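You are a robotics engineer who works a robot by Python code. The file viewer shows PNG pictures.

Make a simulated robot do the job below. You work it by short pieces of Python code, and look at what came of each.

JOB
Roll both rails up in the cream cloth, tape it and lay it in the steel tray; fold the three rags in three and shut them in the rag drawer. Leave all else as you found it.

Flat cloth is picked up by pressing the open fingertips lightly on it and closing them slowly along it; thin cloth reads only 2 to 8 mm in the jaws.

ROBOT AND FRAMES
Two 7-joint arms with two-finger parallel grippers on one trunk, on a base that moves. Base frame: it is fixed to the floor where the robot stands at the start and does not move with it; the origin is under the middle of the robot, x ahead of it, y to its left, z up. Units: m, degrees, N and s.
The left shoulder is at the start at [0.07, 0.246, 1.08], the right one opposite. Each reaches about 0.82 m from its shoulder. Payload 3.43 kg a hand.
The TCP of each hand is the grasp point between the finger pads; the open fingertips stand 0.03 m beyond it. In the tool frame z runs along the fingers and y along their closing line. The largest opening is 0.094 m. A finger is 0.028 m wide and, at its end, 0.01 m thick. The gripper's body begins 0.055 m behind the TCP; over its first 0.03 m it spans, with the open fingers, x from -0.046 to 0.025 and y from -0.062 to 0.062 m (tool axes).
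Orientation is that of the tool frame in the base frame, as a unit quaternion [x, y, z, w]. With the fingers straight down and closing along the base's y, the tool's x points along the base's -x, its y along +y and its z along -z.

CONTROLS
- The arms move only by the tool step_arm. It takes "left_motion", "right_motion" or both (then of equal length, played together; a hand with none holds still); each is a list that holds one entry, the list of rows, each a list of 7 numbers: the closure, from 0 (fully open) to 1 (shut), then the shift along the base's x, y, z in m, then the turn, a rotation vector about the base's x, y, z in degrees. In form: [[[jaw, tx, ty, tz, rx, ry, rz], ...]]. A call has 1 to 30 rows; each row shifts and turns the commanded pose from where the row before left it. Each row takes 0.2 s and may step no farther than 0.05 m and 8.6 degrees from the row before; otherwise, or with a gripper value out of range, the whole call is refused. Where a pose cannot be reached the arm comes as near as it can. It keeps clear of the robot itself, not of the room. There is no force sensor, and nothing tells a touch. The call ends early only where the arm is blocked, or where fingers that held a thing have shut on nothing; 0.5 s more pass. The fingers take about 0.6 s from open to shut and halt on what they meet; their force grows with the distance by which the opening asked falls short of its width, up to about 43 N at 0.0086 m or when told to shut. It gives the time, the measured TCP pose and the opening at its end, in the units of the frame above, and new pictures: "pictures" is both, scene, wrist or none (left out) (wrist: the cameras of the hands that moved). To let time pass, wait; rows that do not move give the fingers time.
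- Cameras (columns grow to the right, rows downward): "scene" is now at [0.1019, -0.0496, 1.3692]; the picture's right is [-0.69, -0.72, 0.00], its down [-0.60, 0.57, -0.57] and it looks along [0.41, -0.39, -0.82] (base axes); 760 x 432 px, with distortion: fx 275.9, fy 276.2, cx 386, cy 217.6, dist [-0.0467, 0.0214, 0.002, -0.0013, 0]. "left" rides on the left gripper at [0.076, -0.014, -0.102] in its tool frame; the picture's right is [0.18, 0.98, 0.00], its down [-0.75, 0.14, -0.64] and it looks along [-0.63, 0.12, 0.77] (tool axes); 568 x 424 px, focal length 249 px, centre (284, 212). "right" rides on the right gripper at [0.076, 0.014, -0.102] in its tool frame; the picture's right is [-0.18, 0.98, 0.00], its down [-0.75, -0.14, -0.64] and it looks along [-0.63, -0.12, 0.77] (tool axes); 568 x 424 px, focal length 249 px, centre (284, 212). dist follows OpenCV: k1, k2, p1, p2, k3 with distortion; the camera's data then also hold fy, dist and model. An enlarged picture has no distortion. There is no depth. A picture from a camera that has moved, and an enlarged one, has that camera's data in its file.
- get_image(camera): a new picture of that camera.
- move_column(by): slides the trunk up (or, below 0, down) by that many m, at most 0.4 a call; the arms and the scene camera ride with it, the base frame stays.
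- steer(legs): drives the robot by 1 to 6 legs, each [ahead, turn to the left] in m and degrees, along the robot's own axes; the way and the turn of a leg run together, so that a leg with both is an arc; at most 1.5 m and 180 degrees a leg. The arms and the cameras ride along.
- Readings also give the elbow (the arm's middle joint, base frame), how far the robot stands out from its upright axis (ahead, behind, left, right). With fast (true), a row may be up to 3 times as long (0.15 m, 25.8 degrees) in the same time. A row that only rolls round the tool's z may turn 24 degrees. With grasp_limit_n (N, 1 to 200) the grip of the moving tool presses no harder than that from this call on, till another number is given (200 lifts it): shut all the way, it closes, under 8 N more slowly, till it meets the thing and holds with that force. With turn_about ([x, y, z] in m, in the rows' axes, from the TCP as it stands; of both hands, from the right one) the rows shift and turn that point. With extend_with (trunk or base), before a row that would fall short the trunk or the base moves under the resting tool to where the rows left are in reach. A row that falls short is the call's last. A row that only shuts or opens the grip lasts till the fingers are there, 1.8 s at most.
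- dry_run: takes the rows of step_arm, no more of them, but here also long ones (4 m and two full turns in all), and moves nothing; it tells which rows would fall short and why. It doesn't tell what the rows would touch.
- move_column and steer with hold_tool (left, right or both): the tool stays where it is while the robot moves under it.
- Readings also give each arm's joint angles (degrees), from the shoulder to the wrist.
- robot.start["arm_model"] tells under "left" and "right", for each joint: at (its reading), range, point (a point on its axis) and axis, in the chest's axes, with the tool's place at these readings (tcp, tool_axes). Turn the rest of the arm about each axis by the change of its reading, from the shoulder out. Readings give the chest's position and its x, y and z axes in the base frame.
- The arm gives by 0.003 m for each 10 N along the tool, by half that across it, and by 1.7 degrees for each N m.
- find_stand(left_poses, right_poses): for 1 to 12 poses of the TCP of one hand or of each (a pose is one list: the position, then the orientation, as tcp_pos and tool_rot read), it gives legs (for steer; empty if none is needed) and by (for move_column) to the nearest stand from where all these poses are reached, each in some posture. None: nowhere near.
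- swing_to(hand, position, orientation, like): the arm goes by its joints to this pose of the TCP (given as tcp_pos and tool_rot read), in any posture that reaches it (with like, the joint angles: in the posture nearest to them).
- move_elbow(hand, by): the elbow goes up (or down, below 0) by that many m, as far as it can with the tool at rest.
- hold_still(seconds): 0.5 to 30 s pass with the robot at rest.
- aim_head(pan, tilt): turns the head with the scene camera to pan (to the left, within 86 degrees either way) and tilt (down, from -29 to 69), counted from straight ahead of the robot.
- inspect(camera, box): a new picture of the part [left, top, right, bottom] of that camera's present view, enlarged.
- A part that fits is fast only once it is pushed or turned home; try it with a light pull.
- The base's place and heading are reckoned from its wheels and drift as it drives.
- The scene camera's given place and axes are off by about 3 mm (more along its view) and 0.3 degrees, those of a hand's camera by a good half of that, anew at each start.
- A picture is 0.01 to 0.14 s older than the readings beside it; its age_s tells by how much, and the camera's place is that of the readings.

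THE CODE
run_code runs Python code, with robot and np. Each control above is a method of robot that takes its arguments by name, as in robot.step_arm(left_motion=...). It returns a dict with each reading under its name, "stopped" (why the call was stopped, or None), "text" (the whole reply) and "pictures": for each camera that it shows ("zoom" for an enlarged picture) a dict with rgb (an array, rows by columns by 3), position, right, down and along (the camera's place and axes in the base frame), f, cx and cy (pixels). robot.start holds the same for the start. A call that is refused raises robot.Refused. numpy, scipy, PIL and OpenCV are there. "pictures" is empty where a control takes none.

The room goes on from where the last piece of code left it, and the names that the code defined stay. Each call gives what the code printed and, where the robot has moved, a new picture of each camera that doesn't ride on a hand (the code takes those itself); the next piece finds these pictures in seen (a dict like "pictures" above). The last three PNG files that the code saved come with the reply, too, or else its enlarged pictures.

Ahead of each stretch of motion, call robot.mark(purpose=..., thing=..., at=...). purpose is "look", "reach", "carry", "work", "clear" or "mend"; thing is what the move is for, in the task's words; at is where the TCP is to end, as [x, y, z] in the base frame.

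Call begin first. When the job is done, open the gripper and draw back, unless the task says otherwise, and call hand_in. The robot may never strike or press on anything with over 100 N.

Request:
begin()

```text
The code runs in /workdir/runs/start0.
time_s: 0.0
left_tcp_pos: [0.4527, -0.053, 0.8988]
left_tool_rot: [-0.001, 1.0, 0.0, 0.0]
left_finger_gap: 0.0941
left_joint angles: [113.1, 6.1, 67.1, 89.6, 89.9, 84.9, -129.8]
left_elbow: [0.342, 0.25, 1.183]
right_tcp_pos: [0.271, -0.4036, 0.8187]
right_tool_rot: [0.0, 1.0, 0.0, 0.0]
right_finger_gap: 0.0941
right_joint angles: [132.8, -17.9, -43.7, 141.6, -111.2, 48.5, 64.7]
right_elbow: [0.291, -0.177, 1.256]
trunk travel left (down, up): [-0.66, 0.18]
robot x, y, heading: [-0.0013, -0.0011, 0.1]
stands out: [0.51, 0.27, 0.32, 0.47]
chest position: [0.0001, -0.0001, 1.0796]
chest axes: [[1.0, 0.0, -0.0001], [0.0, 1.0, 0.0001], [0.0001, -0.0001, 1.0]]
head pan, tilt: [-43.7, 55.6]
at 0 s; pictures: scene
```

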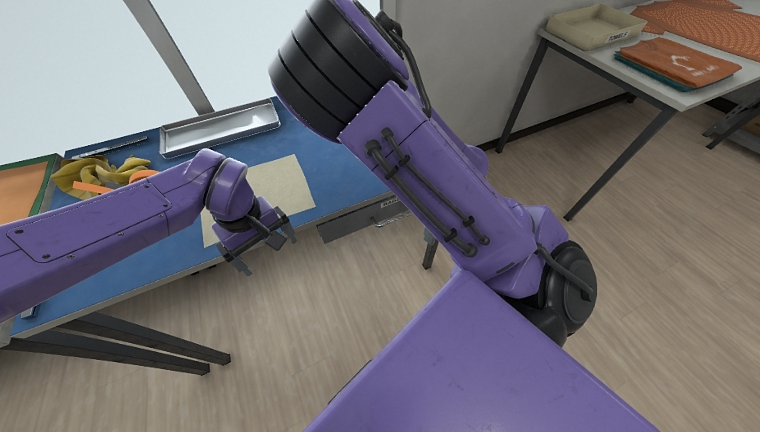

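```python
import json
for k,v in robot.start.items():
    if k not in('pictures','text'): print(k, v)
print(robot.start.get('text'))
p=robot.start['pictures']['scene']
print({k:v for k,v in p.items() if k!='rgb'})
from PIL import Image
def save(p,name,s=1):
    im=Image.fromarray(p['rgb'])
    if s!=1: im=im.resize((int(im.width*s),int(im.height*s)),Image.LANCZOS)
    im.save(name)
for c in ('left','right'):
    r=robot.get_image(camera=c); save(r['pictures'][c],c+'.png',1.5)
    print({k:v for k,v in r['pictures'][c].items() if k!='rgb'})
r=robot.inspect(camera='scene',box=[0,80,400,340]); save(r['pictures']['zoom'],'z.png')
print({k:v for k,v in r['pictures']['zoom'].items() if k!='rgb'}, r['pictures']['zoom']['rgb'].shape)
```

```text
stopped None
time_s 0.0
left_tcp_pos [0.4527, -0.053, 0.8988]
left_tool_rot [-0.001, 1.0, 0.0, 0.0]
left_finger_gap 0.0941
left_joint angles [113.1, 6.1, 67.1, 89.6, 89.9, 84.9, -129.8]
left_elbow [0.342, 0.25, 1.183]
right_tcp_pos [0.271, -0.4036, 0.8187]
right_tool_rot [0.0, 1.0, 0.0, 0.0]
right_finger_gap 0.0941
right_joint angles [132.8, -17.9, -43.7, 141.6, -111.2, 48.5, 64.7]
right_elbow [0.291, -0.177, 1.256]
trunk travel left (down, up) [-0.66, 0.18]
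robot x, y, heading [-0.0013, -0.0011, 0.1]
stands out [0.51, 0.27, 0.32, 0.47]
chest position [0.0001, -0.0001, 1.0796]
chest axes [[1.0, 0.0, -0.0001], [0.0, 1.0, 0.0001], [0.0001, -0.0001, 1.0]]
head pan, tilt [-43.7, 55.6]
arm_model {'left': {'at': [113.07, 6.12, 67.12, 89.55, 89.86, 84.91, -129.8], 'range': [[-66.0, 170.0], [-23.0, 147.0], [-147.0, 147.0], [2.0, 144.0], [-164.0, 164.0], [-164.0, 164.0], [-172.0, 172.0]], 'point': [[0.0699, 0.1772, 0.0001], [0.0699, 0.2464, 0.0001], [0.1493, 0.2557, 0.0339], [0.3419, 0.2501, 0.1034], [0.3957, 0.1555, 0.0812], [0.4525, -0.0527, 0.0094], [0.4525, -0.0527, -0.0456]], 'axis': [[0.0, -1.0, 0.0001], [-0.3919, 0.0001, 0.92], [-0.9148, -0.1066, -0.3897], [0.323, 0.3864, -0.8639], [-0.2498, 0.9153, 0.316], [0.6648, 0.5555, 0.4995], [0.0003, 0.0009, 1.0]], 'slides': [False, False, False, False, False, False, False], 'tcp': [0.4525, -0.0528, -0.1806], 'tool_axes': [[-1.0, -0.0012, 0.0003], [-0.0012, 1.0, -0.0009], [-0.0003, -0.0009, -1.0]]}, 'right': {'at': [132.84, -17.94, -43.69, 141.61, -111.23, 48.55, 64.71], 'range': [[-66.0, 170.0], [-23.0, 147.0], [-147.0, 147.0], [2.0, 144.0], [-164.0, 164.0], [-164.0, 164.0], [-172.0, 172.0]], 'point': [[0.0699, -0.177, 0.0001], [0.0699, -0.2462, 0.0001], [0.1304, -0.2194, 0.0563], [0.291, -0.1765, 0.176], [0.3035, -0.2556, 0.0991], [0.2706, -0.4033, -0.0707], [0.2707, -0.4034, -0.1257]], 'axis': [[0.0, -1.0, 0.0001], [0.68, -0.0001, -0.7332], [0.6975, 0.3081, 0.6469], [0.3064, 0.6879, -0.658], [-0.1445, -0.6496, -0.7464], [0.7833, -0.3705, -0.4992], [0.001, -0.0005, -1.0]], 'slides': [False, False, False, False, False, False, False], 'tcp': [0.2708, -0.4034, -0.2607], 'tool_axes': [[-1.0, 0.0005, -0.001], [0.0005, 1.0, -0.0005], [0.001, -0.0005, -1.0]]}}
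time_s: 0.0
left_tcp_pos: [0.4527, -0.053, 0.8988]
left_tool_rot: [-0.001, 1.0, 0.0, 0.0]
left_finger_gap: 0.0941
left_joint angles: [113.1, 6.1, 67.1, 89.6, 89.9, 84.9, -129.8]
left_elbow: [0.342, 0.25, 1.183]
right_tcp_pos: [0.271, -0.4036, 0.8187]
right_tool_rot: [0.0, 1.0, 0.0, 0.0]
right_finger_gap: 0.0941
right_joint angles: [132.8, -17.9, -43.7, 141.6, -111.2, 48.5, 64.7]
right_elbow: [0.291, -0.177, 1.256]
trunk travel left (down, up): [-0.66, 0.18]
robot x, y, heading: [-0.0013, -0.0011, 0.1]
stands out: [0.51, 0.27, 0.32, 0.47]
chest position: [0.0001, -0.0001, 1.0796]
chest axes: [[1.0, 0.0, -0.0001], [0.0, 1.0, 0.0001], [0.0001, -0.0001, 1.0]]
head pan, tilt: [-43.7, 55.6]
{'position': array([ 0.1019, -0.0496,  1.3692]), 'right': array([-0.6909, -0.7229,  0.    ]), 'down': array([-0.5962,  0.5698, -0.5655]), 'along': array([ 0.4088, -0.3907, -0.8247]), 'f': 275.9, 'cx': 386.0, 'cy': 217.6, 'fy': 276.2, 'dist': array([-0.0467,  0.0214,  0.002 , -0.0013,  0.    ]), 'model': 'radial', 'age_s': 0.037}
{'position': array([ 0.3762, -0.0653,  1.0012]), 'right': array([-0.1849,  0.9828, -0.0022]), 'down': array([0.7531, 0.1432, 0.6421]), 'along': array([ 0.6314,  0.117 , -0.7666]), 'f': 248.7, 'cx': 284.0, 'cy': 212.0, 'age_s': 0.021}
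{'position': array([ 0.1959, -0.3886,  0.9212]), 'right': array([ 0.1849,  0.9827, -0.0013]), 'down': array([ 0.7521, -0.1407,  0.6439]), 'along': array([ 0.6326, -0.1201, -0.7651]), 'f': 248.7, 'cx': 284.0, 'cy': 212.0, 'age_s': 0.032}
{'position': array([ 0.1019, -0.0496,  1.3692]), 'right': array([-0.6909, -0.7229,  0.    ]), 'down': array([-0.5962,  0.5698, -0.5655]), 'along': array([ 0.4088, -0.3907, -0.8247]), 'f': 451.8, 'cx': 648.3, 'cy': 230.9, 'age_s': 0.037} (434, 760, 3)
at 0 s; pictures: left.png, right.png, z.png
```

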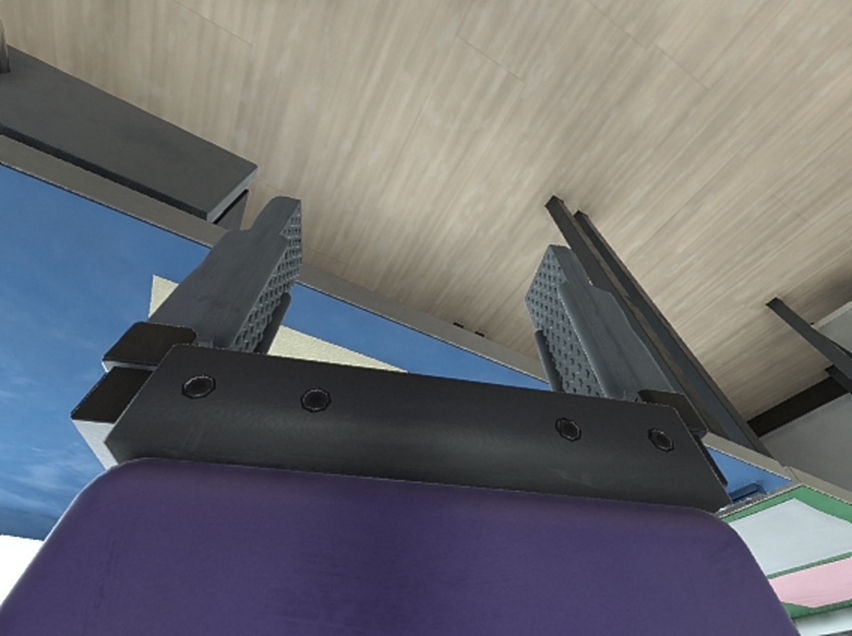

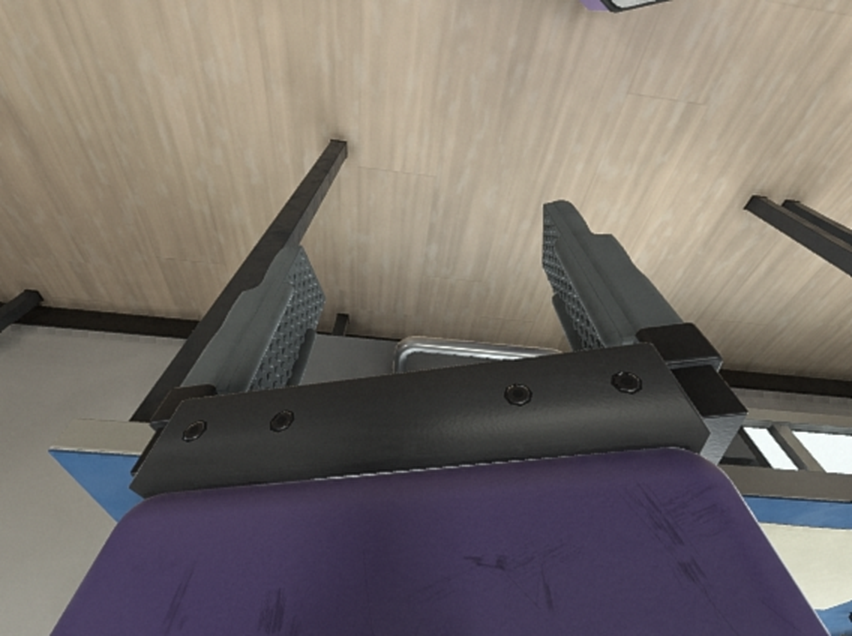

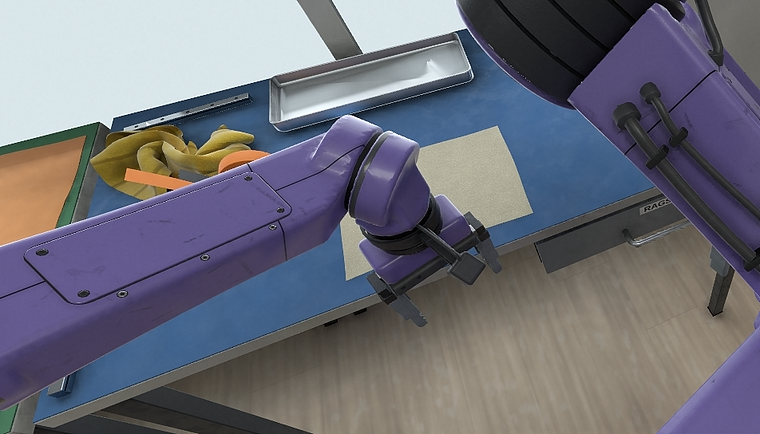

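```python
import cv2
from scipy.spatial.transform import Rotation as R
def ray(p,u,v):
    if 'dist' in p and p.get('dist') is not None:
        K=np.array([[p['f'],0,p['cx']],[0,p.get('fy',p['f']),p['cy']],[0,0,1.]])
        x,y=cv2.undistortPoints(np.array([[[u,v]]],float),K,np.array(p['dist'],float))[0,0]
    else:
        x=(u-p['cx'])/p['f']; y=(v-p['cy'])/p.get('fy',p['f'])
    d=np.array(p['along'])+x*np.array(p['right'])+y*np.array(p['down'])
    return np.array(p['position'],float),d/np.linalg.norm(d)
def onz(p,u,v,z):
    o,d=ray(p,u,v); return o+d*(z-o[2])/d[2]
def proj(p,P):
    P=np.atleast_2d(np.array(P,float))-np.array(p['position'])
    Z=P@np.array(p['along']);x=P@np.array(p['right'])/Z;y=P@np.array(p['down'])/Z
    if p.get('dist') is not None:
        k1,k2,p1,p2,k3=p['dist'];r2=x*x+y*y
        rad=1+k1*r2+k2*r2**2+k3*r2**3
        x,y=x*rad+2*p1*x*y+p2*(r2+2*x*x), y*rad+p1*(r2+2*y*y)+2*p2*x*y
    return np.c_[p['cx']+p['f']*x,p['cy']+p.get('fy',p['f'])*y]
def tri(obs):
    A=np.zeros((3,3));b=np.zeros(3);rs=[]
    for p,u,v in obs:
        o,d=ray(p,u,v);M=np.eye(3)-np.outer(d,d);A+=M;b+=M@o;rs.append((o,M))
    X=np.linalg.solve(A,b)
    return X,[round(float(np.linalg.norm(M@(X-o))),4) for o,M in rs]
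np.set_printoptions(precision=4,suppress=True)
S0=robot.start['pictures']['scene']
Z0=r['pictures']['zoom']
L0=robot.get_image(camera='left')['pictures']['left']
R0=robot.get_image(camera='right')['pictures']['right']
print(tri([(Z0,532,213),(L0,153/1.5,275/1.5)]))
robot.mark(purpose='look',thing='work table',at=[0.4527,-0.053,0.8988])
r=robot.aim_head(pan=10,tilt=45)
S1=r['pictures']['scene']; save(S1,'s.png',2)
print(r['text'])
```

```text
(array([ 0.5332, -0.2095,  0.8048]), [0.0016, 0.0016])
time_s: 1.6
left_tcp_pos: [0.4527, -0.053, 0.8988]
left_tool_rot: [-0.001, 1.0, 0.0, 0.0]
left_finger_gap: 0.0941
left_joint angles: [113.1, 6.1, 67.1, 89.6, 89.9, 84.9, -129.8]
left_elbow: [0.342, 0.25, 1.183]
right_tcp_pos: [0.271, -0.4036, 0.8187]
right_tool_rot: [0.0, 1.0, 0.0, 0.0]
right_finger_gap: 0.0941
right_joint angles: [132.8, -17.9, -43.7, 141.6, -111.2, 48.5, 64.7]
right_elbow: [0.291, -0.177, 1.256]
trunk travel left (down, up): [-0.66, 0.18]
robot x, y, heading: [-0.0013, -0.0011, 0.1]
stands out: [0.51, 0.27, 0.32, 0.47]
chest position: [0.0001, -0.0001, 1.0796]
chest axes: [[1.0, 0.0, -0.0001], [0.0, 1.0, 0.0001], [0.0001, -0.0001, 1.0]]
head pan, tilt: [10.1, 45.1]
at 2 s; pictures: scene, s.png
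```

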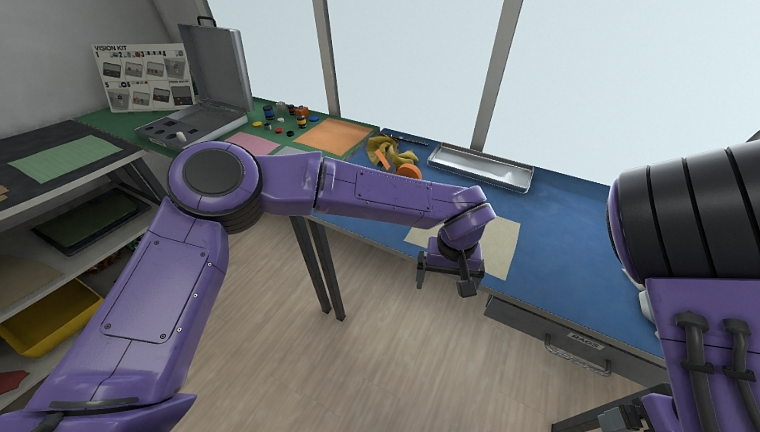

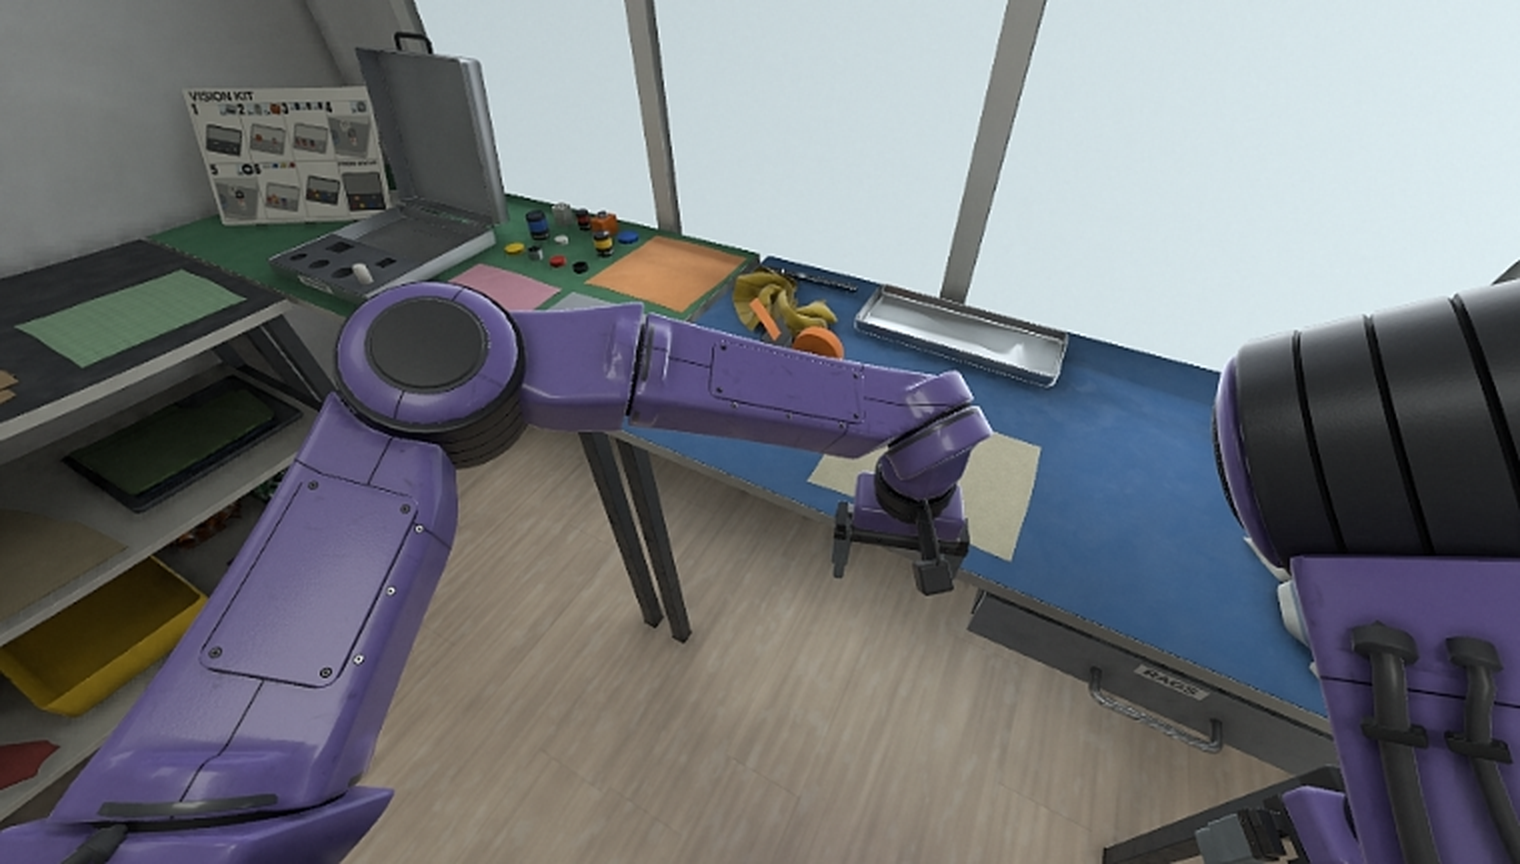

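```python
def zoom(box,name,cam='scene',s=1.5):
    z=robot.inspect(camera=cam,box=box)['pictures']['zoom']; save(z,name,s); return z
Za=zoom([340,110,460,200],'a.png',s=2)
Zb=zoom([410,130,560,230],'b.png',s=2)
Zc=zoom([470,220,700,400],'c.png',s=2)
for n,(u,v) in dict(fl=(313,215),f2=(480,285),f3=(662,360),bl=(384,128),br=(607,186),cl1=(404,240),cl2=(506,280),cl3=(520,223),t1=(441,143),t2=(534,167),t3=(527,192),t4=(428,163)).items():
    print(n,onz(S1,u,v,0.80))
```

```text
fl [0.675  0.3345 0.8   ]
f2 [ 0.5163 -0.1482  0.8   ]
f3 [ 0.4044 -0.501   0.8   ]
bl [1.2548 0.2223 0.8   ]
br [ 0.9904 -0.6129  0.8   ]
cl1 [0.6252 0.0513 0.8   ]
cl2 [ 0.5414 -0.2127  0.8   ]
cl3 [ 0.75   -0.2792  0.8   ]
t1 [ 1.1692 -0.0321  0.8   ]
t2 [ 1.0611 -0.3809  0.8   ]
t3 [ 0.9039 -0.327   0.8   ]
t4 [1.0131 0.0112 0.8   ]
at 2 s; pictures: a.png, b.png, c.png
```

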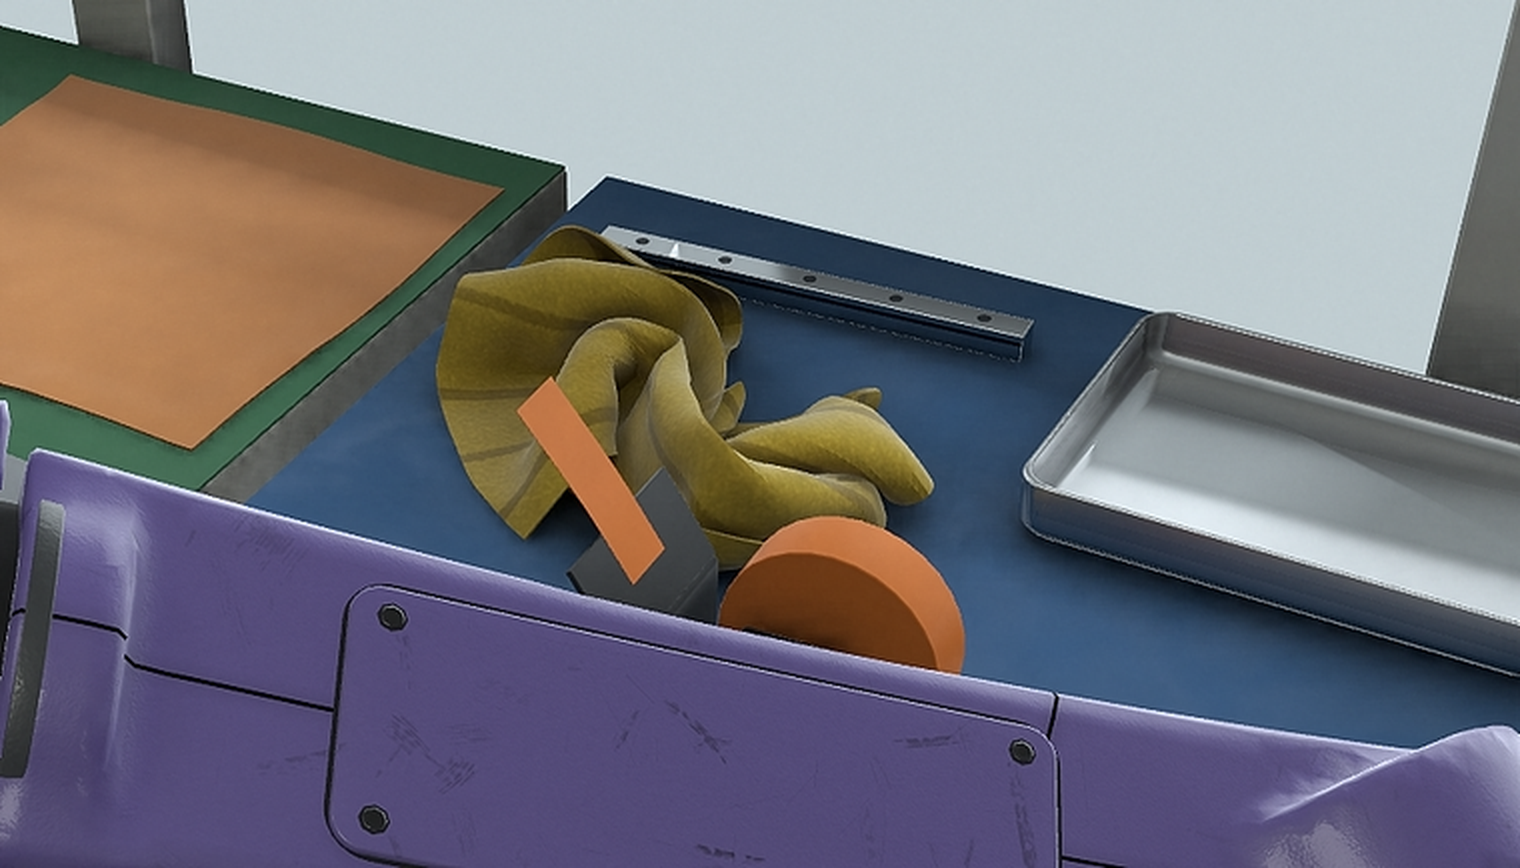

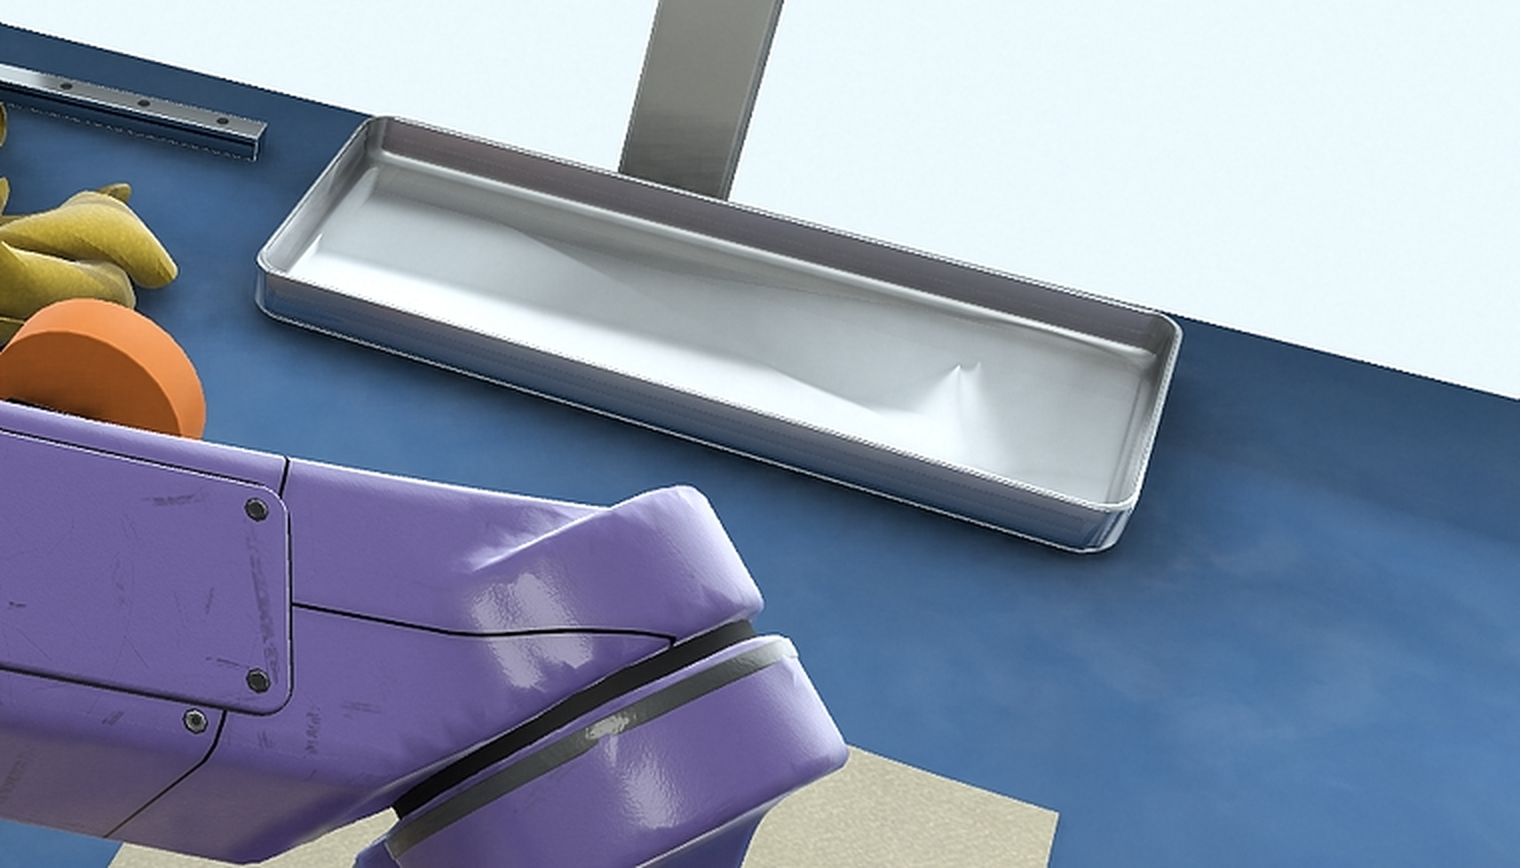

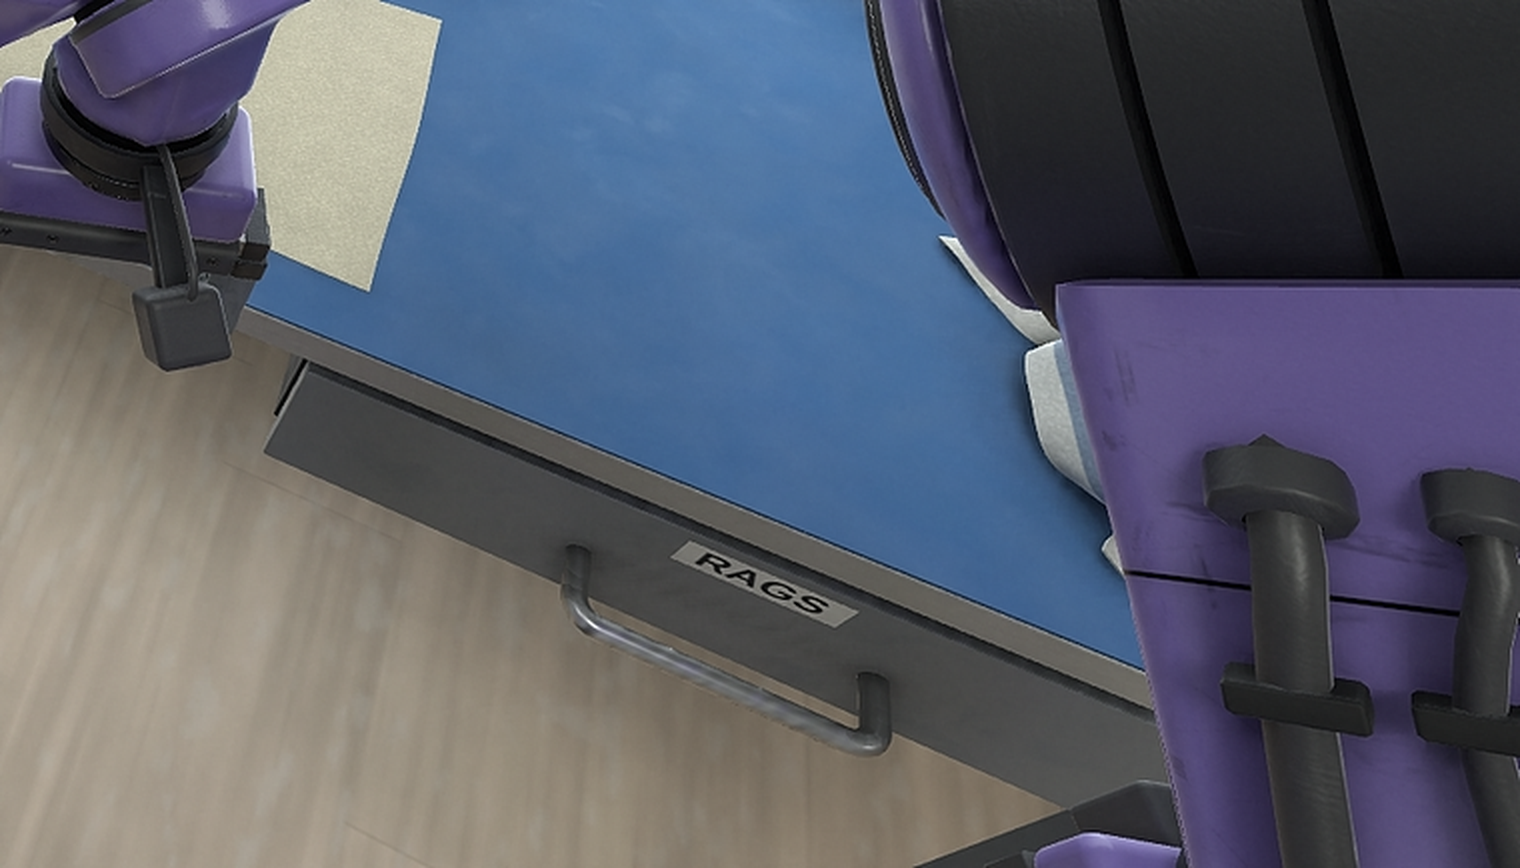

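```python
from scipy.optimize import least_squares
AM=robot.start['arm_model']
def fk(hand,q,full=False):
    m=AM[hand];Rm=np.eye(3);t=np.zeros(3);pts=[]
    for i in range(7):
        a=np.array(m['axis'][i]);a=a/np.linalg.norm(a);p=np.array(m['point'][i])
        pts.append(Rm@p+t)
        Ri=R.from_rotvec(a*np.radians(q[i]-m['at'][i])).as_matrix()
        t=Rm@(p-Ri@p)+t;Rm=Rm@Ri
    P=Rm@np.array(m['tcp'])+t;T=Rm@np.array(m['tool_axes']).T
    return (P,T,np.array(pts)) if full else (P,T)
def ik(hand,P,T,q0,elbow_z=None,w=0.002):
    m=AM[hand];lo,hi=np.array(m['range']).T
    def f(q):
        p,t,pts=fk(hand,q,True)
        e=[*(p-P)*10,*R.from_matrix(t@T.T).as_rotvec()*2]
        e+=list((q-q0)*w*0.01)
        if elbow_z is not None:e.append((pts[3][2]-elbow_z)*0.3)
        return e
    s=least_squares(f,np.clip(q0,lo+2,hi-2),bounds=(lo+1,hi-1))
    p,t,pts=fk(hand,s.x,True)
    return s.x,np.linalg.norm(p-P),np.degrees(np.linalg.norm(R.from_matrix(t@T.T).as_rotvec())),pts[3]
DOWN=R.from_quat([0,1,0,0])
def Rz(a): return R.from_euler('z',a,degrees=True)
print(fk('left',[0,0,0,0,0,0,0],True))
rng=np.random.default_rng(0)
for hand,P in (('left',[0.38,0.33,-0.25]),('right',[0.38,-0.33,-0.25])):
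  for ez in (-0.15,-0.05,0.05):
    for q0 in ([60,30,30,90,60,60,-60],[60,30,-30,90,-60,60,60],[60,30,30,90,-60,-60,-60],[60,30,-30,90,60,-60,60]):
        q,e1,e2,el=ik(hand,np.array(P),DOWN.as_matrix(),np.array(q0,float),ez)
        if e1<0.003: print(hand,ez,q.round(0),round(e2,1),el)
```

```text
(array([ 0.0699,  0.2463, -0.8139]), array([[-1.    , -0.0001, -0.    ],
       [-0.0001,  1.    , -0.0002],
       [ 0.    , -0.0002, -1.    ]]), array([[ 0.0699,  0.1772,  0.0001],
       [ 0.0699,  0.2464,  0.0001],
       [ 0.0699,  0.2464, -0.0867],
       [ 0.0402,  0.2464, -0.2894],
       [ 0.0699,  0.2464, -0.3964],
       [ 0.0698,  0.2463, -0.6239],
       [ 0.0698,  0.2463, -0.6789]]))
left -0.15 [  25.   83.  146.  129.   46.  105. -171.] 0.0 [ 0.1133  0.5319 -0.0354]
left -0.15 [ 141.  -22.  -25.  129. -130.   43.  105.] 0.0 [0.2613 0.1498 0.1968]
left -0.15 [  25.   83.  146.  129.  -67. -105.   75.] 0.0 [ 0.1132  0.5319 -0.0353]
left -0.15 [141. -22. -25. 129.  72. -44. -52.] 0.0 [0.2613 0.1498 0.1969]
left -0.05 [  25.   83.  146.  129.   47.  105. -171.] 0.0 [ 0.113  0.532 -0.035]
left -0.05 [ 141.  -22.  -25.  129. -130.   43.  105.] 0.0 [0.2612 0.1498 0.1969]
left -0.05 [  25.   83.  146.  129.  -67. -105.   75.] 0.0 [ 0.113   0.532  -0.0349]
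left -0.05 [141. -22. -25. 129.  72. -43. -52.] 0.0 [0.2612 0.1498 0.1969]
left 0.05 [ 151.   77.   15.  129.   65.   84. -161.] 0.0 [0.1309 0.5265 0.05  ]
left 0.05 [ 141.  -22.  -25.  129. -130.   43.  105.] 0.0 [0.2611 0.1498 0.197 ]
left 0.05 [151.  77.  15. 129. -66. -84.  68.] 0.0 [0.1309 0.5265 0.05  ]
left 0.05 [141. -22. -25. 129.  72. -43. -52.] 0.0 [0.2611 0.1498 0.197 ]
right -0.15 [  25.   83.  146.  129.   47.  105. -171.] 0.0 [ 0.1132 -0.5318 -0.0349]
right -0.15 [ 141.  -22.  -25.  128. -130.   44.  105.] 0.0 [ 0.2615 -0.1495  0.1966]
right -0.15 [  25.   83.  146.  129.  -67. -105.   75.] 0.0 [ 0.1132 -0.5318 -0.0351]
right -0.15 [141. -22. -25. 128.  72. -44. -52.] 0.0 [ 0.2616 -0.1495  0.1966]
right -0.05 [  25.   83.  146.  129.   47.  105. -171.] 0.0 [ 0.1129 -0.5319 -0.0345]
right -0.05 [ 141.  -22.  -25.  128. -130.   44.  105.] 0.0 [ 0.2614 -0.1495  0.1967]
right -0.05 [  25.   83.  146.  129.  -67. -105.   75.] 0.0 [ 0.113  -0.5319 -0.0346]
right -0.05 [141. -22. -25. 128.  72. -44. -52.] 0.0 [ 0.2615 -0.1495  0.1967]
right 0.05 [ 151.   77.   15.  129.   65.   84. -161.] 0.0 [ 0.1308 -0.5264  0.05  ]
right 0.05 [ 141.  -22.  -25.  129. -130.   44.  105.] 0.0 [ 0.2613 -0.1495  0.1968]
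right 0.05 [151.  77.  15. 129. -66. -84.  68.] 0.0 [ 0.1309 -0.5263  0.05  ]
right 0.05 [141. -22. -25. 128.  72. -43. -52.] 0.0 [ 0.2614 -0.1495  0.1968]
at 2 s; pictures: none, as the robot has not moved
```

```python
for P in ([0.45,0.1,-0.26],[0.45,0.33,-0.15],[0.6,0.15,-0.26]):
  for fam,q0 in (('pos',[120,60,40,100,70,84,-150]),('neg',[120,60,40,100,-60,-84,60])):
    for yaw in (-90,-45,0,45,90):
        q,e1,e2,el=ik('left',np.array(P),(Rz(yaw)*DOWN).as_matrix(),np.array(q0,float),0.02)
        print(P,fam,yaw,q.round(0),round(e1,3),round(e2,1),el)
```

```text
[0.45, 0.1, -0.26] pos -90 [ 140.   -1.   23.  124.   90.   17. -171.] 0.025 17.0 [0.277  0.2274 0.2036]
[0.45, 0.1, -0.26] pos -45 [ 119.   25.   47.  110.   89.   64. -171.] 0.003 1.8 [0.3174 0.3501 0.1126]
[0.45, 0.1, -0.26] pos 0 [  97.   36.   71.  109.   65.   88. -135.] 0.0 0.0 [0.3189 0.3957 0.0201]
[0.45, 0.1, -0.26] pos 45 [ 97.  36.  71. 109.  65.  88. -90.] 0.0 0.0 [0.3189 0.3956 0.02  ]
[0.45, 0.1, -0.26] pos 90 [ 97.  36.  71. 109.  65.  88. -45.] 0.0 0.0 [0.3189 0.3956 0.02  ]
[0.45, 0.1, -0.26] neg -90 [ 97.  36.  71. 109. -63. -89.   7.] 0.0 0.0 [0.3188 0.3958 0.02  ]
[0.45, 0.1, -0.26] neg -45 [ 97.  36.  71. 109. -63. -88.  52.] 0.0 0.0 [0.3188 0.3957 0.0201]
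[0.45, 0.1, -0.26] neg 0 [ 97.  36.  71. 109. -63. -88.  97.] 0.0 0.0 [0.3189 0.3957 0.0201]
[0.45, 0.1, -0.26] neg 45 [ 97.  36.  71. 109. -63. -88. 142.] 0.0 0.0 [0.3189 0.3957 0.0201]
[0.45, 0.1, -0.26] neg 90 [123.  21.  42. 109. -49. -59. 171.] 0.0 0.1 [0.3147 0.3305 0.1331]
[0.45, 0.33, -0.15] pos -90 [ 149.  -22.  -28.  114.   58.  -62. -117.] 0.0 0.0 [0.2322 0.151  0.222 ]
[0.45, 0.33, -0.15] pos -45 [ 164.   32.    3.  131.   90.   44. -171.] 0.037 21.7 [0.165  0.4006 0.2278]
[0.45, 0.33, -0.15] pos 0 [ 148.   63.   30.  114.   82.   91. -171.] 0.0 0.3 [0.1674 0.4983 0.1083]
[0.45, 0.33, -0.15] pos 45 [ 103.   75.   82.  114.   58.  114. -133.] 0.0 0.0 [0.1725 0.5179 0.0203]
[0.45, 0.33, -0.15] pos 90 [103.  75.  82. 114.  58. 114. -88.] 0.0 0.0 [0.1725 0.5179 0.0202]
[0.45, 0.33, -0.15] neg -90 [ 103.   75.   82.  114.  -47. -114.  -13.] 0.0 0.0 [0.1724 0.518  0.0202]
[0.45, 0.33, -0.15] neg -45 [ 103.   75.   82.  114.  -47. -114.   32.] 0.0 0.0 [0.1724 0.518  0.0202]
[0.45, 0.33, -0.15] neg 0 [ 103.   75.   82.  114.  -47. -114.   77.] 0.0 0.0 [0.1724 0.518  0.0203]
[0.45, 0.33, -0.15] neg 45 [ 104.   75.   82.  114.  -47. -114.  122.] 0.0 0.0 [0.1725 0.518  0.0203]
[0.45, 0.33, -0.15] neg 90 [ 104.   75.   82.  114.  -47. -114.  167.] 0.0 0.0 [0.1725 0.5179 0.0203]
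[0.6, 0.15, -0.26] pos -90 [ 132.   -7.    8.  103.   90.    2. -171.] 0.037 27.8 [0.3043 0.2088 0.1683]
[0.6, 0.15, -0.26] pos -45 [ 117.   20.   39.   91.   90.   54. -171.] 0.024 16.9 [0.3293 0.3258 0.1053]
[0.6, 0.15, -0.26] pos 0 [  97.   25.   67.   71.   77.   87. -163.] 0.0 0.0 [0.3426 0.3459 0.0201]
[0.6, 0.15, -0.26] pos 45 [  97.   25.   67.   71.   77.   87. -118.] 0.0 0.0 [0.3426 0.3459 0.02  ]
[0.6, 0.15, -0.26] pos 90 [ 97.  25.  67.  71.  77.  87. -73.] 0.0 0.0 [0.3426 0.3458 0.02  ]
[0.6, 0.15, -0.26] neg -90 [ 97.  25.  67.  71. -52. -87. -22.] 0.0 0.0 [0.3426 0.346  0.02  ]
[0.6, 0.15, -0.26] neg -45 [ 97.  25.  67.  71. -52. -87.  23.] 0.0 0.0 [0.3426 0.346  0.02  ]
[0.6, 0.15, -0.26] neg 0 [ 97.  25.  67.  71. -52. -87.  68.] 0.0 0.0 [0.3426 0.3459 0.0201]
[0.6, 0.15, -0.26] neg 45 [ 97.  25.  67.  71. -52. -87. 113.] 0.0 0.0 [0.3426 0.3459 0.0201]
[0.6, 0.15, -0.26] neg 90 [ 97.  25.  67.  71. -52. -87. 158.] 0.0 0.0 [0.3426 0.3459 0.0201]
at 2 s; pictures: none, as the robot has not moved
```

```python
def brief(r):
    print('t',r['time_s'],'stopped:',r['stopped'])
    for h in('left','right'):
        print(' ',h,r[h+'_tcp_pos'],r[h+'_tool_rot'],'gap',r[h+'_finger_gap'],'q',r[h+'_joint angles'],'el',r[h+'_elbow'])
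    print('  base',r['robot x, y, heading'],'chest',r['chest position'],'out',r['stands out'])
q,e1,e2,el=ik('left',np.array([0.40,0.36,-0.13]),DOWN.as_matrix(),np.array([103,75,82,114,-47,-114,77.]),0.02);print(q,e1,e2,el)
robot.mark(purpose='look',thing='work table: left arm out of the view, ready posture',at=[0.40,0.36,0.95])
r=robot.swing_to(hand='left',position=[0.40,0.36,0.95],orientation=[0,1,0,0],like=list(q));brief(r)
robot.mark(purpose='look',thing='work table: right arm out of the view, ready posture',at=[0.38,-0.38,0.95])
r=robot.swing_to(hand='right',position=[0.38,-0.38,0.95],orientation=[0,1,0,0],like=list(q));brief(r)
```

```text
[ 132.2386   85.7031   57.1934  122.5096  -42.3273 -118.703    76.516 ] 4.327086071006638e-07 0.00011057251036299492 [0.1152 0.5332 0.0194]
t 6.0 stopped: None
  left [0.4002, 0.3602, 0.9495] [-0.001, 1.0, -0.001, -0.001] gap 0.0941 q [136.0, 85.5, 53.3, 122.4, -42.2, -118.3, 76.3] el [0.115, 0.533, 1.101]
  right [0.2711, -0.4035, 0.8186] [0.0, 1.0, 0.0, 0.0] gap 0.0941 q [132.8, -17.9, -43.7, 141.6, -111.3, 48.5, 64.7] el [0.291, -0.177, 1.255]
  base [-0.0013, -0.0011, 0.1] chest [0.0002, 0.0001, 1.0795] out [0.45, 0.27, 0.6, 0.46]
t 10.4 stopped: None
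  left [0.4, 0.36, 0.9498] [0.0, 1.0, -0.001, -0.001] gap 0.0941 q [136.0, 85.5, 53.3, 122.4, -42.2, -118.3, 76.3] el [0.115, 0.533, 1.101]
  right [0.3797, -0.3801, 0.9495] [0.0, 1.0, 0.001, 0.0] gap 0.0941 q [139.6, 92.8, 52.0, 125.1, -40.8, -125.6, 77.7] el [0.09, -0.537, 1.075]
  base [-0.0013, -0.0011, 0.1] chest [0.0, -0.0001, 1.0797] out [0.45, 0.27, 0.6, 0.6]
at 10 s; pictures: scene
```

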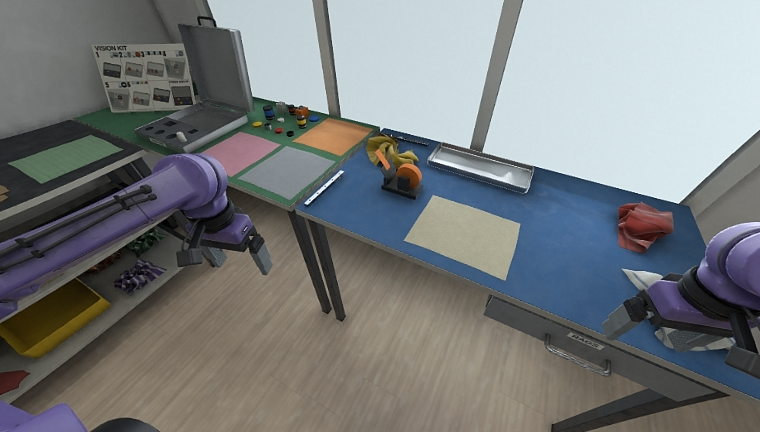

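```python
S2=seen['scene']
Za=zoom([290,120,450,220],'a.png',s=2)
Zb=zoom([570,180,760,380],'b.png',s=2)
Zc=zoom([390,180,540,290],'c.png',s=2)
a=onz(S2,298,209,0.8);b=onz(S2,758,401,0.8);print(a,b,np.degrees(np.arctan2(*(a-b)[:2])))
TH=-18.0
def T(P): return Rz(-TH).apply(P)
for n,(u,v) in dict(fl=(298,209),fr=(758,401),bl=(384,128),br=(688,206),cl1=(404,240),cl2=(506,280),cl3=(520,223),cl4=(433,195),r1a=(306,204),r1b=(342,172),r2a=(388,135),r2b=(428,145),t1=(441,143),t2=(534,167),t3=(527,192),t4=(428,163),red=(645,228),white=(680,320),disp=(400,192)).items():
    print(n,T(onz(S2,u,v,0.80)))
```

```text
[0.6921 0.3902 0.8   ] [ 0.3647 -0.625   0.8   ] 17.87180577163524
fl [0.5376 0.585  0.8   ]
fr [ 0.54   -0.4817  0.8   ]
bl [1.1249 0.5996 0.8   ]
br [ 1.1392 -0.5051  0.8   ]
cl1 [0.5787 0.2422 0.8   ]
cl2 [ 0.5807 -0.0349  0.8   ]
cl3 [ 0.7997 -0.0336  0.8   ]
cl4 [0.7961 0.2408 0.8   ]
r1a [0.5673 0.5779 0.8   ]
r1b [0.7617 0.5747 0.8   ]
r2a [1.0771 0.5544 0.8   ]
r2b [1.0814 0.3724 0.8   ]
t1 [1.1221 0.3311 0.8   ]
t2 [ 1.1271 -0.0341  0.8   ]
t3 [ 0.9608 -0.0315  0.8   ]
t4 [0.9602 0.324  0.8   ]
red [ 0.9569 -0.3695  0.8   ]
white [ 0.659 -0.401  0.8  ]
disp [0.7589 0.3424 0.8   ]
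at 10 s; pictures: a.png, b.png, c.png
```

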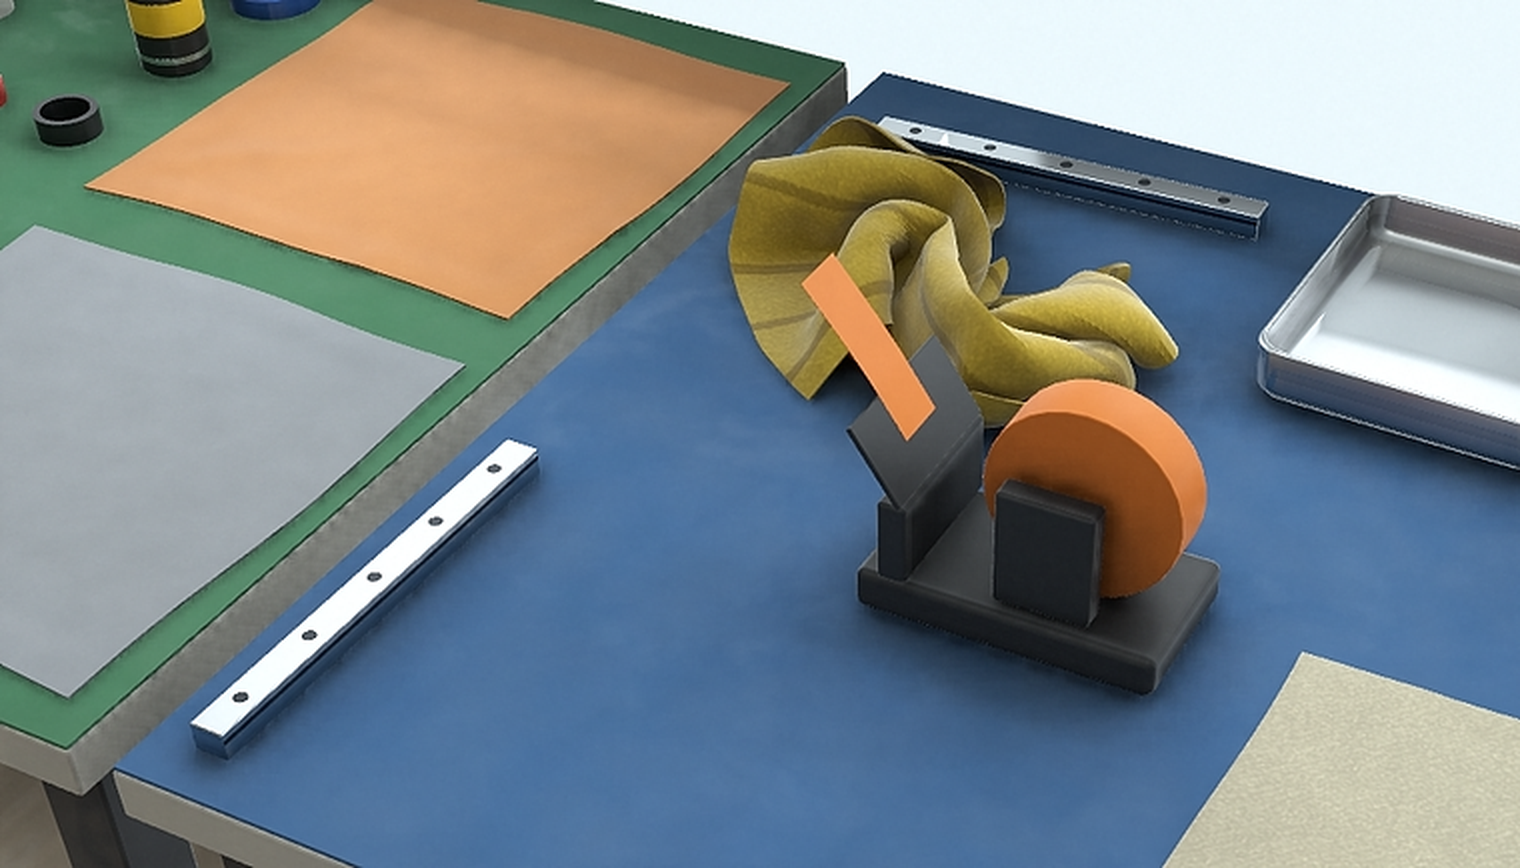

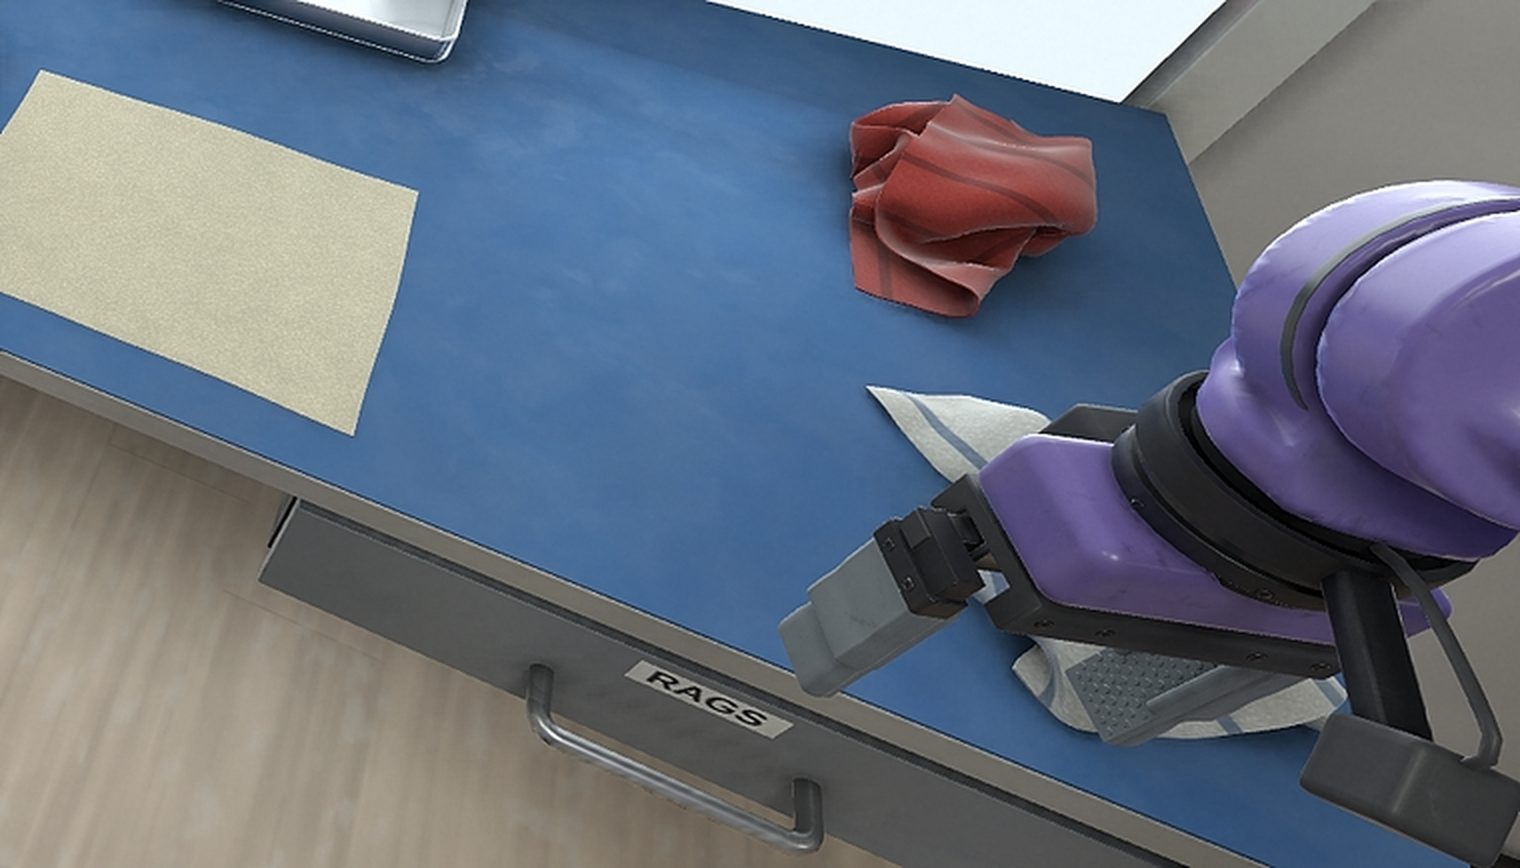

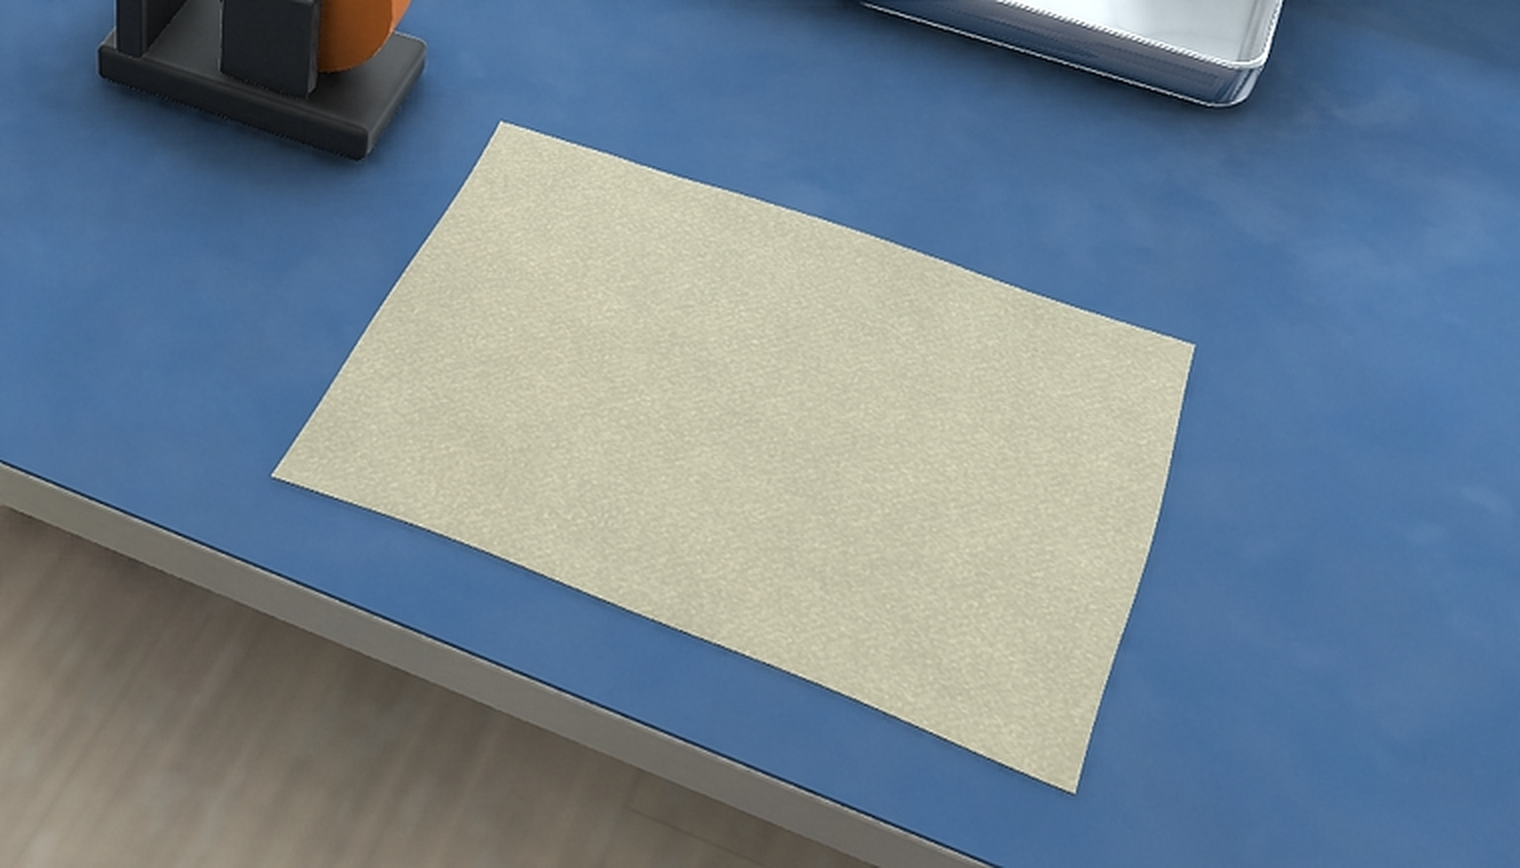

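```python
def zz(z,u,v,zh,s=2): return T(onz(z,u/s,v/s,zh))
for n,(u,v,h) in dict(r1_nl=(191,721,.81),r1_nr=(223,738,.81),r1_nrb=(226,757,.80),r1_fl=(510,439,.81),r1_fr=(538,449,.81),r2_fr=(1268,202,.81),r2_nr=(1258,217,.81),r2_nrb=(1256,238,.80),r2_fl=(884,117,.81),d1=(860,603,.8),d2=(1148,695,.8),d3=(1218,594,.8)).items(): print(n,zz(Za,u,v,h))
for h in(0.1,0.2,0.3): print('base corner',onz(R0,405,8,h),onz(R0,445,1,h))
for c in ('left','right'):
    r=robot.get_image(camera=c); save(r['pictures'][c],c+'.png',1.5)
def quatT(rot): return list((Rz(TH)*rot).as_quat())
def B(P): return Rz(TH).apply(P)
print(robot.find_stand(left_poses=[list(B([1.06,0.46,0.832]))+quatT(Rz(-90)*DOWN),list(B([0.66,0.565,0.832]))+quatT(DOWN),list(B([0.6,0.1,0.832]))+quatT(Rz(-90)*DOWN)])['text'])
```

```text
r1_nl [0.5605 0.5777 0.81  ]
r1_nr [0.5587 0.5616 0.81  ]
r1_nrb [0.5589 0.5629 0.8   ]
r1_fl [0.7581 0.5754 0.81  ]
r1_fr [0.7577 0.5612 0.81  ]
r2_fr [1.0819 0.3703 0.81  ]
r2_nr [1.0671 0.3694 0.81  ]
r2_nrb [1.0656 0.3687 0.8   ]
r2_fl [1.0687 0.5676 0.81  ]
d1 [0.7433 0.403  0.8   ]
d2 [0.7465 0.2828 0.8   ]
d3 [0.8136 0.2828 0.8   ]
base corner [ 0.2629 -0.0881  0.1   ] [0.2674 0.0091 0.1   ]
base corner [ 0.2548 -0.1247  0.2   ] [ 0.2587 -0.0394  0.2   ]
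base corner [ 0.2466 -0.1613  0.3   ] [ 0.25   -0.0878  0.3   ]
legs: [[0.0, 9.5], [0.4562, 0.0], [0.0, -69.5]]
by: 0.1
at 10 s; pictures: scene, left.png, right.png
```

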